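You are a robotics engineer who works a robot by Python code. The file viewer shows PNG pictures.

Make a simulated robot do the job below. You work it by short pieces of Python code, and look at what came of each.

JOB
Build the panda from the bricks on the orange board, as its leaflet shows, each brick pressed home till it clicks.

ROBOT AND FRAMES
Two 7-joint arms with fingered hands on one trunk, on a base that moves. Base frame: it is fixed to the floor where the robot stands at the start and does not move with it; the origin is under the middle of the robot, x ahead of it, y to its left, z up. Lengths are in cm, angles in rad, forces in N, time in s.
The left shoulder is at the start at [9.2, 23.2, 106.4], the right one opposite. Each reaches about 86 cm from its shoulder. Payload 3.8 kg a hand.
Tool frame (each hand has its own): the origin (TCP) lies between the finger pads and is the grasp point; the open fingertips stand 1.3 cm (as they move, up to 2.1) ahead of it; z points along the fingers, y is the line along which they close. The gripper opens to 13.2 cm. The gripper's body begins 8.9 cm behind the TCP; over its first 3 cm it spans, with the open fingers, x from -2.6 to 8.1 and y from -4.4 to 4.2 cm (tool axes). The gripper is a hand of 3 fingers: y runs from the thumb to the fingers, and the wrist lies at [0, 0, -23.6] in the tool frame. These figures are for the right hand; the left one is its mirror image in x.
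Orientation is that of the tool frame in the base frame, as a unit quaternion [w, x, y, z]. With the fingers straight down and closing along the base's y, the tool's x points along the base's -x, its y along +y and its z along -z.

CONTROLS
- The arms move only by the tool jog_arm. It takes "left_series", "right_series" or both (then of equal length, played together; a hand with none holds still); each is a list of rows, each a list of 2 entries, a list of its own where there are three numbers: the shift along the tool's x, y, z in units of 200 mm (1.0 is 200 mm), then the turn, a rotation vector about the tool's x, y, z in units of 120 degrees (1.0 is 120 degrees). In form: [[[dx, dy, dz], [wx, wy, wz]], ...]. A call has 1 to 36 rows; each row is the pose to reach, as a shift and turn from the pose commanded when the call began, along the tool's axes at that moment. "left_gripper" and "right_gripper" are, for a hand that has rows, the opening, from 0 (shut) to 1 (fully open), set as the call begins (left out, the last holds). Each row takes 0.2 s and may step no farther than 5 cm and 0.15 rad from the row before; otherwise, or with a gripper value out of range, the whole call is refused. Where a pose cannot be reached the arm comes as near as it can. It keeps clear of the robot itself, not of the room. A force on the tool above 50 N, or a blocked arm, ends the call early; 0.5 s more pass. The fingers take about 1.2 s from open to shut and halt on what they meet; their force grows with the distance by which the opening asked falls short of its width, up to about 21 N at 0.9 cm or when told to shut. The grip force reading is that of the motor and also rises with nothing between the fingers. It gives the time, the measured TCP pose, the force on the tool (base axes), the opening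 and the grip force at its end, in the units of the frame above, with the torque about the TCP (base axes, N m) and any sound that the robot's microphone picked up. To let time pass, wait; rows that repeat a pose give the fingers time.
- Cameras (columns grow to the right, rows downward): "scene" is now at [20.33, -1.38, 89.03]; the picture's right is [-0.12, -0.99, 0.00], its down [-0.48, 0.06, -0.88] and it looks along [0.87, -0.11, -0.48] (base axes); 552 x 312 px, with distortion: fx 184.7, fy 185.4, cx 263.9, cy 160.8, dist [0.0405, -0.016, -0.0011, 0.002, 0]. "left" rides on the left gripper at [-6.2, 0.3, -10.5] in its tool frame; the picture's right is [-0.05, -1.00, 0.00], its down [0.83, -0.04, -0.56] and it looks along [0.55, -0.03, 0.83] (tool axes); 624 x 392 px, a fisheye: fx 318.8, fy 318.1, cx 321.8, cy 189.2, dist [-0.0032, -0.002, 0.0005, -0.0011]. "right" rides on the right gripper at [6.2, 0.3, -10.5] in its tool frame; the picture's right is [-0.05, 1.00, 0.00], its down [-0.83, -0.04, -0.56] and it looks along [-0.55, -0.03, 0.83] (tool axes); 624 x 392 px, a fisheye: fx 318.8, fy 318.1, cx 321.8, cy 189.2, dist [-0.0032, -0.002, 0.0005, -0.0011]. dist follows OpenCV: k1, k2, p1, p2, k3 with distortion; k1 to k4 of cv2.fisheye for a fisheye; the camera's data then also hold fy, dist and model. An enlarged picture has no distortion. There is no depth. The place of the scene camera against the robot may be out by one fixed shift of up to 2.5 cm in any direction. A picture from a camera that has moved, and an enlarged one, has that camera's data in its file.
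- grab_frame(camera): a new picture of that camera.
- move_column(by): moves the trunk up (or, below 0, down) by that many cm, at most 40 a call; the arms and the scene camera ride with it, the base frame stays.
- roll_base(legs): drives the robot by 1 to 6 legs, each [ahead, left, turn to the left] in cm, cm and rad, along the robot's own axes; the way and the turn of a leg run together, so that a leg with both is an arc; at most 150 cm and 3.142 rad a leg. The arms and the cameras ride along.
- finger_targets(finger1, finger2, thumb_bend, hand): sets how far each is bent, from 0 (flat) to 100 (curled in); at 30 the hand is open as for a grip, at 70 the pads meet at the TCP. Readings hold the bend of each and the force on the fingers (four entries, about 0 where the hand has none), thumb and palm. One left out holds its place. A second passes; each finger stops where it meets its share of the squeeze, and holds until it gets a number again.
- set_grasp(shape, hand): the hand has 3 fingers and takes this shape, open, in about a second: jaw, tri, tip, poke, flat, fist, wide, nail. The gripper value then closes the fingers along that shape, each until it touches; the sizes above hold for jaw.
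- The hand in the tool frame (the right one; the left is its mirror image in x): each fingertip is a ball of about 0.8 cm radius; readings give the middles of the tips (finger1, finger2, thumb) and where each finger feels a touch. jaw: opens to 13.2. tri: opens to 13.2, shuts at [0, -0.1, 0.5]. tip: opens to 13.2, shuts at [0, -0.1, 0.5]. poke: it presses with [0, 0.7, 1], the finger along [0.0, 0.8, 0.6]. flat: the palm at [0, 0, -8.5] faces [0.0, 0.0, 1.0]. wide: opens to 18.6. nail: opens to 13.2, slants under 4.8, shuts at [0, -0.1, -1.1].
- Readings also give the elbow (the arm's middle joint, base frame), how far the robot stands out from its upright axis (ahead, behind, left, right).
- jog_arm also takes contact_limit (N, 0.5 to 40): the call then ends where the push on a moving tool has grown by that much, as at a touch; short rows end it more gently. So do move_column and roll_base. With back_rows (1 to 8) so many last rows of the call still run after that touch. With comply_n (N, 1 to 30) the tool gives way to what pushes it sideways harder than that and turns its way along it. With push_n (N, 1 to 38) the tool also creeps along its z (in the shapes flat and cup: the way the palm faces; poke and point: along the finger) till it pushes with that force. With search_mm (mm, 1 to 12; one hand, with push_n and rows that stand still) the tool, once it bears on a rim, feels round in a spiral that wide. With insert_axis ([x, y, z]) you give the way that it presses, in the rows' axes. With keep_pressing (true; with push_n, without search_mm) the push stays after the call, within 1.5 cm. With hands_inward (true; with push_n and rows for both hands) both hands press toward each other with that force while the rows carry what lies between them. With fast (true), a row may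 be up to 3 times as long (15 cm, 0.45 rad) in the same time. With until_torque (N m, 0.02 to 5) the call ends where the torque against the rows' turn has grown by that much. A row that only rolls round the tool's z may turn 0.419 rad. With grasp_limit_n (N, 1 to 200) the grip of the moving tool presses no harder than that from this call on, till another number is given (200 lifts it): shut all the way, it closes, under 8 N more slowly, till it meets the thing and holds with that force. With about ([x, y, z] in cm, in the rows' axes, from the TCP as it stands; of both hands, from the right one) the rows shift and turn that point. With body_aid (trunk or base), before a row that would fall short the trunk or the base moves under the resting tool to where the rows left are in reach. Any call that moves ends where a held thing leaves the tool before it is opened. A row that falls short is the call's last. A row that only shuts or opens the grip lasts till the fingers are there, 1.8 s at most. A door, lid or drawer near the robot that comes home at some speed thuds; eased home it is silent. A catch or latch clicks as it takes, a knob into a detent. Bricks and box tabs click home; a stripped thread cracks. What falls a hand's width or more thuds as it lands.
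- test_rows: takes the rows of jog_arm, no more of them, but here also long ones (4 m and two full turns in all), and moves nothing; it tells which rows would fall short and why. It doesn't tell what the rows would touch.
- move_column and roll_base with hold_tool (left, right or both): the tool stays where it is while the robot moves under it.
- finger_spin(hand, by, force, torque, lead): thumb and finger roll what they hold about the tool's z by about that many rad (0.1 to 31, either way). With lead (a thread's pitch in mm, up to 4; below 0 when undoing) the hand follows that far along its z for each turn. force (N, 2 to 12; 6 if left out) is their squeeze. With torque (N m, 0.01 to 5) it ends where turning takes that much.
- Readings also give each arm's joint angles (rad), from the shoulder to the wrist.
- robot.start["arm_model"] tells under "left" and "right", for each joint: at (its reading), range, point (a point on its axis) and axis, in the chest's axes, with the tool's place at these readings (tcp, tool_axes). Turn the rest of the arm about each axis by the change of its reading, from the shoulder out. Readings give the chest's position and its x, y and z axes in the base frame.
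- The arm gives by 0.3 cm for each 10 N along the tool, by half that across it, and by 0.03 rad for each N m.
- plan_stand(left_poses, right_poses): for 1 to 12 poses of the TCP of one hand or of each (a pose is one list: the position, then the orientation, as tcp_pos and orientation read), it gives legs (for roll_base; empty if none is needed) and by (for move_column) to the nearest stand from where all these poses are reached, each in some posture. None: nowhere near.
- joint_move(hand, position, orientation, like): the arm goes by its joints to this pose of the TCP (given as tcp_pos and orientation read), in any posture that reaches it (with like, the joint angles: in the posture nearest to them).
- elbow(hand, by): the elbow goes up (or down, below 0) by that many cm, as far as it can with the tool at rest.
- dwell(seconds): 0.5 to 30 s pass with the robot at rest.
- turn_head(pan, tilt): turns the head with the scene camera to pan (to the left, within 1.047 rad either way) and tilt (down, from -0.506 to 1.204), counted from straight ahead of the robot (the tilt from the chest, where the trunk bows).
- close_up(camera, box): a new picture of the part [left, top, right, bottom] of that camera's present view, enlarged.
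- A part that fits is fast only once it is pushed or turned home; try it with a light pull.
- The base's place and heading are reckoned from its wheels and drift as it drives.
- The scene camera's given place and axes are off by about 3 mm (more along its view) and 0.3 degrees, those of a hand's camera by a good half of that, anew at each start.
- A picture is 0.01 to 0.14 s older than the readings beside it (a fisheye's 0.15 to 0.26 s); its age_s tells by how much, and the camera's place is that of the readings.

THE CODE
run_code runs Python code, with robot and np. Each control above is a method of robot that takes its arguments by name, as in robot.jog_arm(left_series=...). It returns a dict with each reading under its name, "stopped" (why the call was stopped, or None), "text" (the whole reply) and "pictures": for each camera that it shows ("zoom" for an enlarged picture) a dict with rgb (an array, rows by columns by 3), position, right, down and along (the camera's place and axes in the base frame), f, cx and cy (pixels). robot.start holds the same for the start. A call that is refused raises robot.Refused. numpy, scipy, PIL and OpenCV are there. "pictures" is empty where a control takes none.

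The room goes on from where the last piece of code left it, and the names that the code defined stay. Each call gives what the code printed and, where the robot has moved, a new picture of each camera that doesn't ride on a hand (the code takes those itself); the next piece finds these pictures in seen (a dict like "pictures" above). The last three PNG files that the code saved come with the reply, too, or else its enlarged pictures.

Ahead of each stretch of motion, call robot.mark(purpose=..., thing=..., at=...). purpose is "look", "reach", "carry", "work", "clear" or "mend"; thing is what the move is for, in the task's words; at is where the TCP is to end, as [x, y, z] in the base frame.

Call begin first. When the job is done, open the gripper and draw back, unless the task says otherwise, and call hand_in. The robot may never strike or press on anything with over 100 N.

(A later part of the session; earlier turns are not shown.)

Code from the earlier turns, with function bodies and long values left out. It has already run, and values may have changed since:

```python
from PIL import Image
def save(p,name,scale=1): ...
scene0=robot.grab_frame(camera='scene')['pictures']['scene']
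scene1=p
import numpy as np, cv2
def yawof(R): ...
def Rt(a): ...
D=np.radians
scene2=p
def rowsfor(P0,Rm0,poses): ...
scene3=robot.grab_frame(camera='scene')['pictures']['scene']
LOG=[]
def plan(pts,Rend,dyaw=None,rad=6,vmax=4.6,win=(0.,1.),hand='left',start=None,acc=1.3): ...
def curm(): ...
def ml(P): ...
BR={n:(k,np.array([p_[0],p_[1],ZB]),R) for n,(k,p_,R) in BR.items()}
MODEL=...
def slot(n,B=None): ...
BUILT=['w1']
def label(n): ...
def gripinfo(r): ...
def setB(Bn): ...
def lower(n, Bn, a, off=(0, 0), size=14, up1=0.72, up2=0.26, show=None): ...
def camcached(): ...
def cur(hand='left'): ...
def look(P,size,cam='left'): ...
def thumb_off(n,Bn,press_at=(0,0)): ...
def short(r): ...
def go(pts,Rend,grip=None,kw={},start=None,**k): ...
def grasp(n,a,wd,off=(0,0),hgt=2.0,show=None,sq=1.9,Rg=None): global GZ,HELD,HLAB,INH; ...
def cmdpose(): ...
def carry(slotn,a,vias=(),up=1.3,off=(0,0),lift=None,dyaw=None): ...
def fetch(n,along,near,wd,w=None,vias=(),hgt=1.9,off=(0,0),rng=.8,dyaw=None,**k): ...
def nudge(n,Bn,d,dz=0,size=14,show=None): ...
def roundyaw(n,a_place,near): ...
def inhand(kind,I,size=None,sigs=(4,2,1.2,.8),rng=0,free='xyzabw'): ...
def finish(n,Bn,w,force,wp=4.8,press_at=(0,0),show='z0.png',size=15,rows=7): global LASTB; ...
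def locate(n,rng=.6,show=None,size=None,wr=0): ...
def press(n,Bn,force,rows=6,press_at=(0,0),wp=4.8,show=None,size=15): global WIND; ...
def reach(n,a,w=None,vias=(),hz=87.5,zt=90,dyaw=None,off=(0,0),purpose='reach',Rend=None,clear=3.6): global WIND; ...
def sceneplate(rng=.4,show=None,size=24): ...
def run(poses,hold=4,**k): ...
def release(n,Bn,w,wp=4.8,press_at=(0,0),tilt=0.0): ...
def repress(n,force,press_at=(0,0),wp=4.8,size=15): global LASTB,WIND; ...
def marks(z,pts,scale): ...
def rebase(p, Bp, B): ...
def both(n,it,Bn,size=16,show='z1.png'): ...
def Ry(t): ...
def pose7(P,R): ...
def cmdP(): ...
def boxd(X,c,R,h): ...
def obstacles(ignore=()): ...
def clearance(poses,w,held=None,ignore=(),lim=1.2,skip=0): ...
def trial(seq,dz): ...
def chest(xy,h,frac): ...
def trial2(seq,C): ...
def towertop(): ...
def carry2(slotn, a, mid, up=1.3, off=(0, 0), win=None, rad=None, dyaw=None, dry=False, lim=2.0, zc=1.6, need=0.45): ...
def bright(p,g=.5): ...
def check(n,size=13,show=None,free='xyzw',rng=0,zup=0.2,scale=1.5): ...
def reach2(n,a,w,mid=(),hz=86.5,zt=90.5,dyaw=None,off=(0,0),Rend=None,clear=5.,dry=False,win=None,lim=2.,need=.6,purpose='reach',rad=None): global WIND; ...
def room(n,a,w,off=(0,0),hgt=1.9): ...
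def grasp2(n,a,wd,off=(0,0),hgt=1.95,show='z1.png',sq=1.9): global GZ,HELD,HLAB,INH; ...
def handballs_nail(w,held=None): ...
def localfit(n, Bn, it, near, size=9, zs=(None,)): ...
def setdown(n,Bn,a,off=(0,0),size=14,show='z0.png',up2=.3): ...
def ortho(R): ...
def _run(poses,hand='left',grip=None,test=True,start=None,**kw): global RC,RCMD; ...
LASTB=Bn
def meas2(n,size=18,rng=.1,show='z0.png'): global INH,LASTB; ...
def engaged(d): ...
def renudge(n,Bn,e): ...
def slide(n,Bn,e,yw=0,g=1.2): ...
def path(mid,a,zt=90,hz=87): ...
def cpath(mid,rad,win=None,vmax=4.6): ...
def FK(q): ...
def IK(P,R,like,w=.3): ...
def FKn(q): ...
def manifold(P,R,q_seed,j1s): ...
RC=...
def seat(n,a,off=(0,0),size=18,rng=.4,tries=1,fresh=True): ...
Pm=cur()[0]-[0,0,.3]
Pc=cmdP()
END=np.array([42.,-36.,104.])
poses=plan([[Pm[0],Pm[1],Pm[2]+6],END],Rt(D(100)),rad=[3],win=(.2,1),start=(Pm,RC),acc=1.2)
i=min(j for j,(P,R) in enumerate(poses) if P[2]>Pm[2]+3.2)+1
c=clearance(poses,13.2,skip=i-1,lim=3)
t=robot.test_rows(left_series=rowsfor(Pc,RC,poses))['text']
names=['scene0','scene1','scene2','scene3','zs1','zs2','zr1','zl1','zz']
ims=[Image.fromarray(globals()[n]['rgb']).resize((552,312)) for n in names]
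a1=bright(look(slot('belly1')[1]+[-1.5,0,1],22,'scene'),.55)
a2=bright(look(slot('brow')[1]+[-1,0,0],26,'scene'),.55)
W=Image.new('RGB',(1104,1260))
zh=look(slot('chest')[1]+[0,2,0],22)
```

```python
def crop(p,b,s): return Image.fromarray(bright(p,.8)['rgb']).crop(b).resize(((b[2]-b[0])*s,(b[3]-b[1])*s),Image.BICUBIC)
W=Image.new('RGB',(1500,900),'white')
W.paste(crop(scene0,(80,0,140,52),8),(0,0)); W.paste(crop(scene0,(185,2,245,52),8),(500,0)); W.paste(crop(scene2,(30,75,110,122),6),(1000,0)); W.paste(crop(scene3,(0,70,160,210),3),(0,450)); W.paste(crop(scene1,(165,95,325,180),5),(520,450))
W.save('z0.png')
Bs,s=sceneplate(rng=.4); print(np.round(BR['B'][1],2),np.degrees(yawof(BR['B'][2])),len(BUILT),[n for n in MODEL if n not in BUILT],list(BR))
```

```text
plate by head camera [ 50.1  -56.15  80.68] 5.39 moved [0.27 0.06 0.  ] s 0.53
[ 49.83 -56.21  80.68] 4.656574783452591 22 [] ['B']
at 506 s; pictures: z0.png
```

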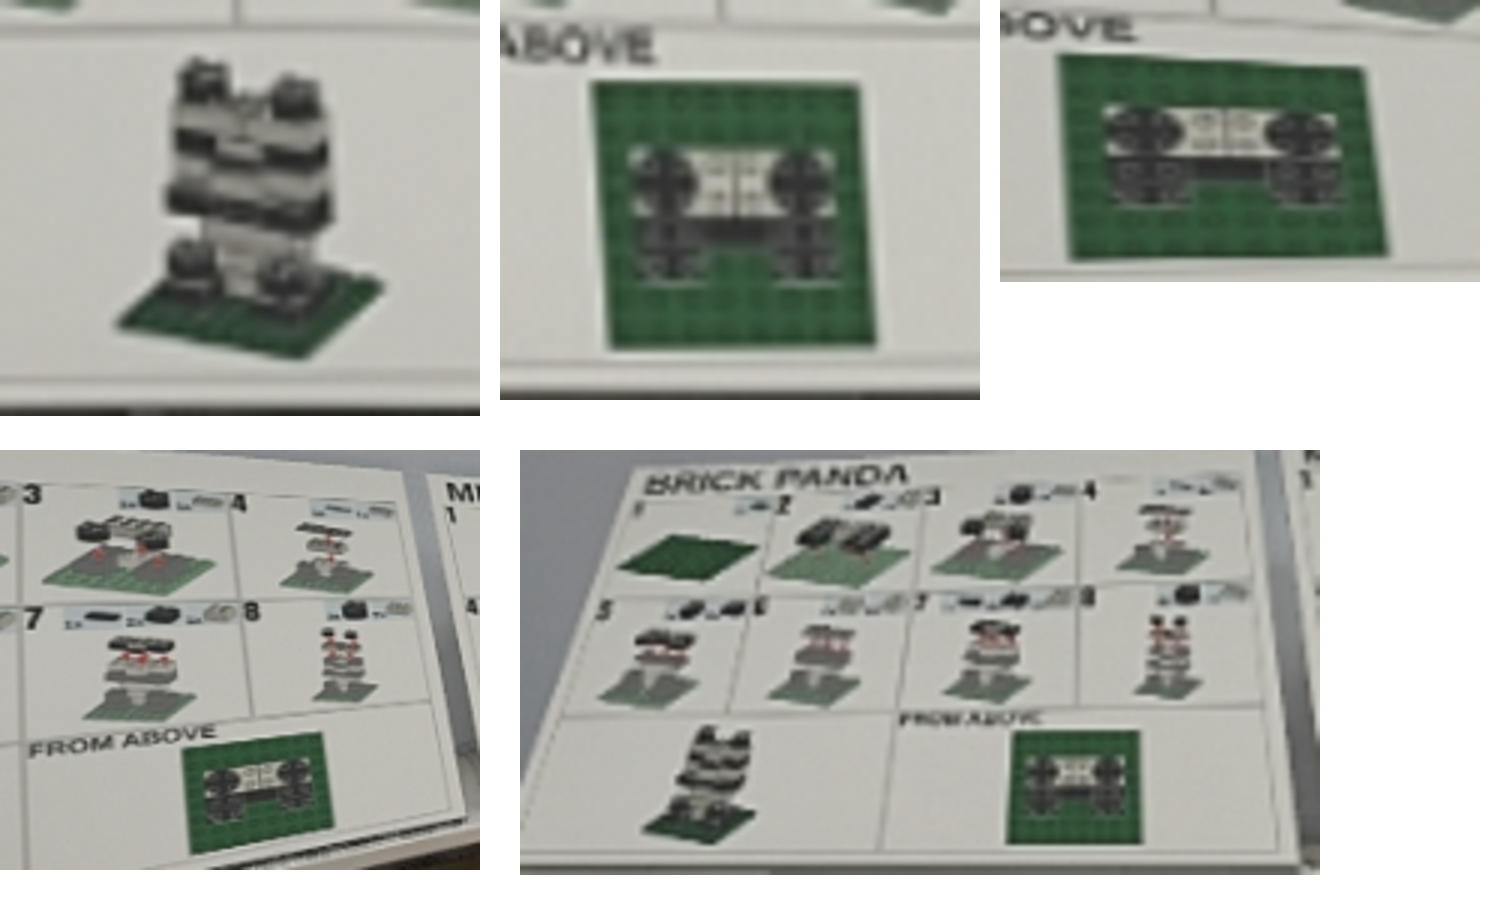

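Request:
hand_in()

```text
Handed in.
```

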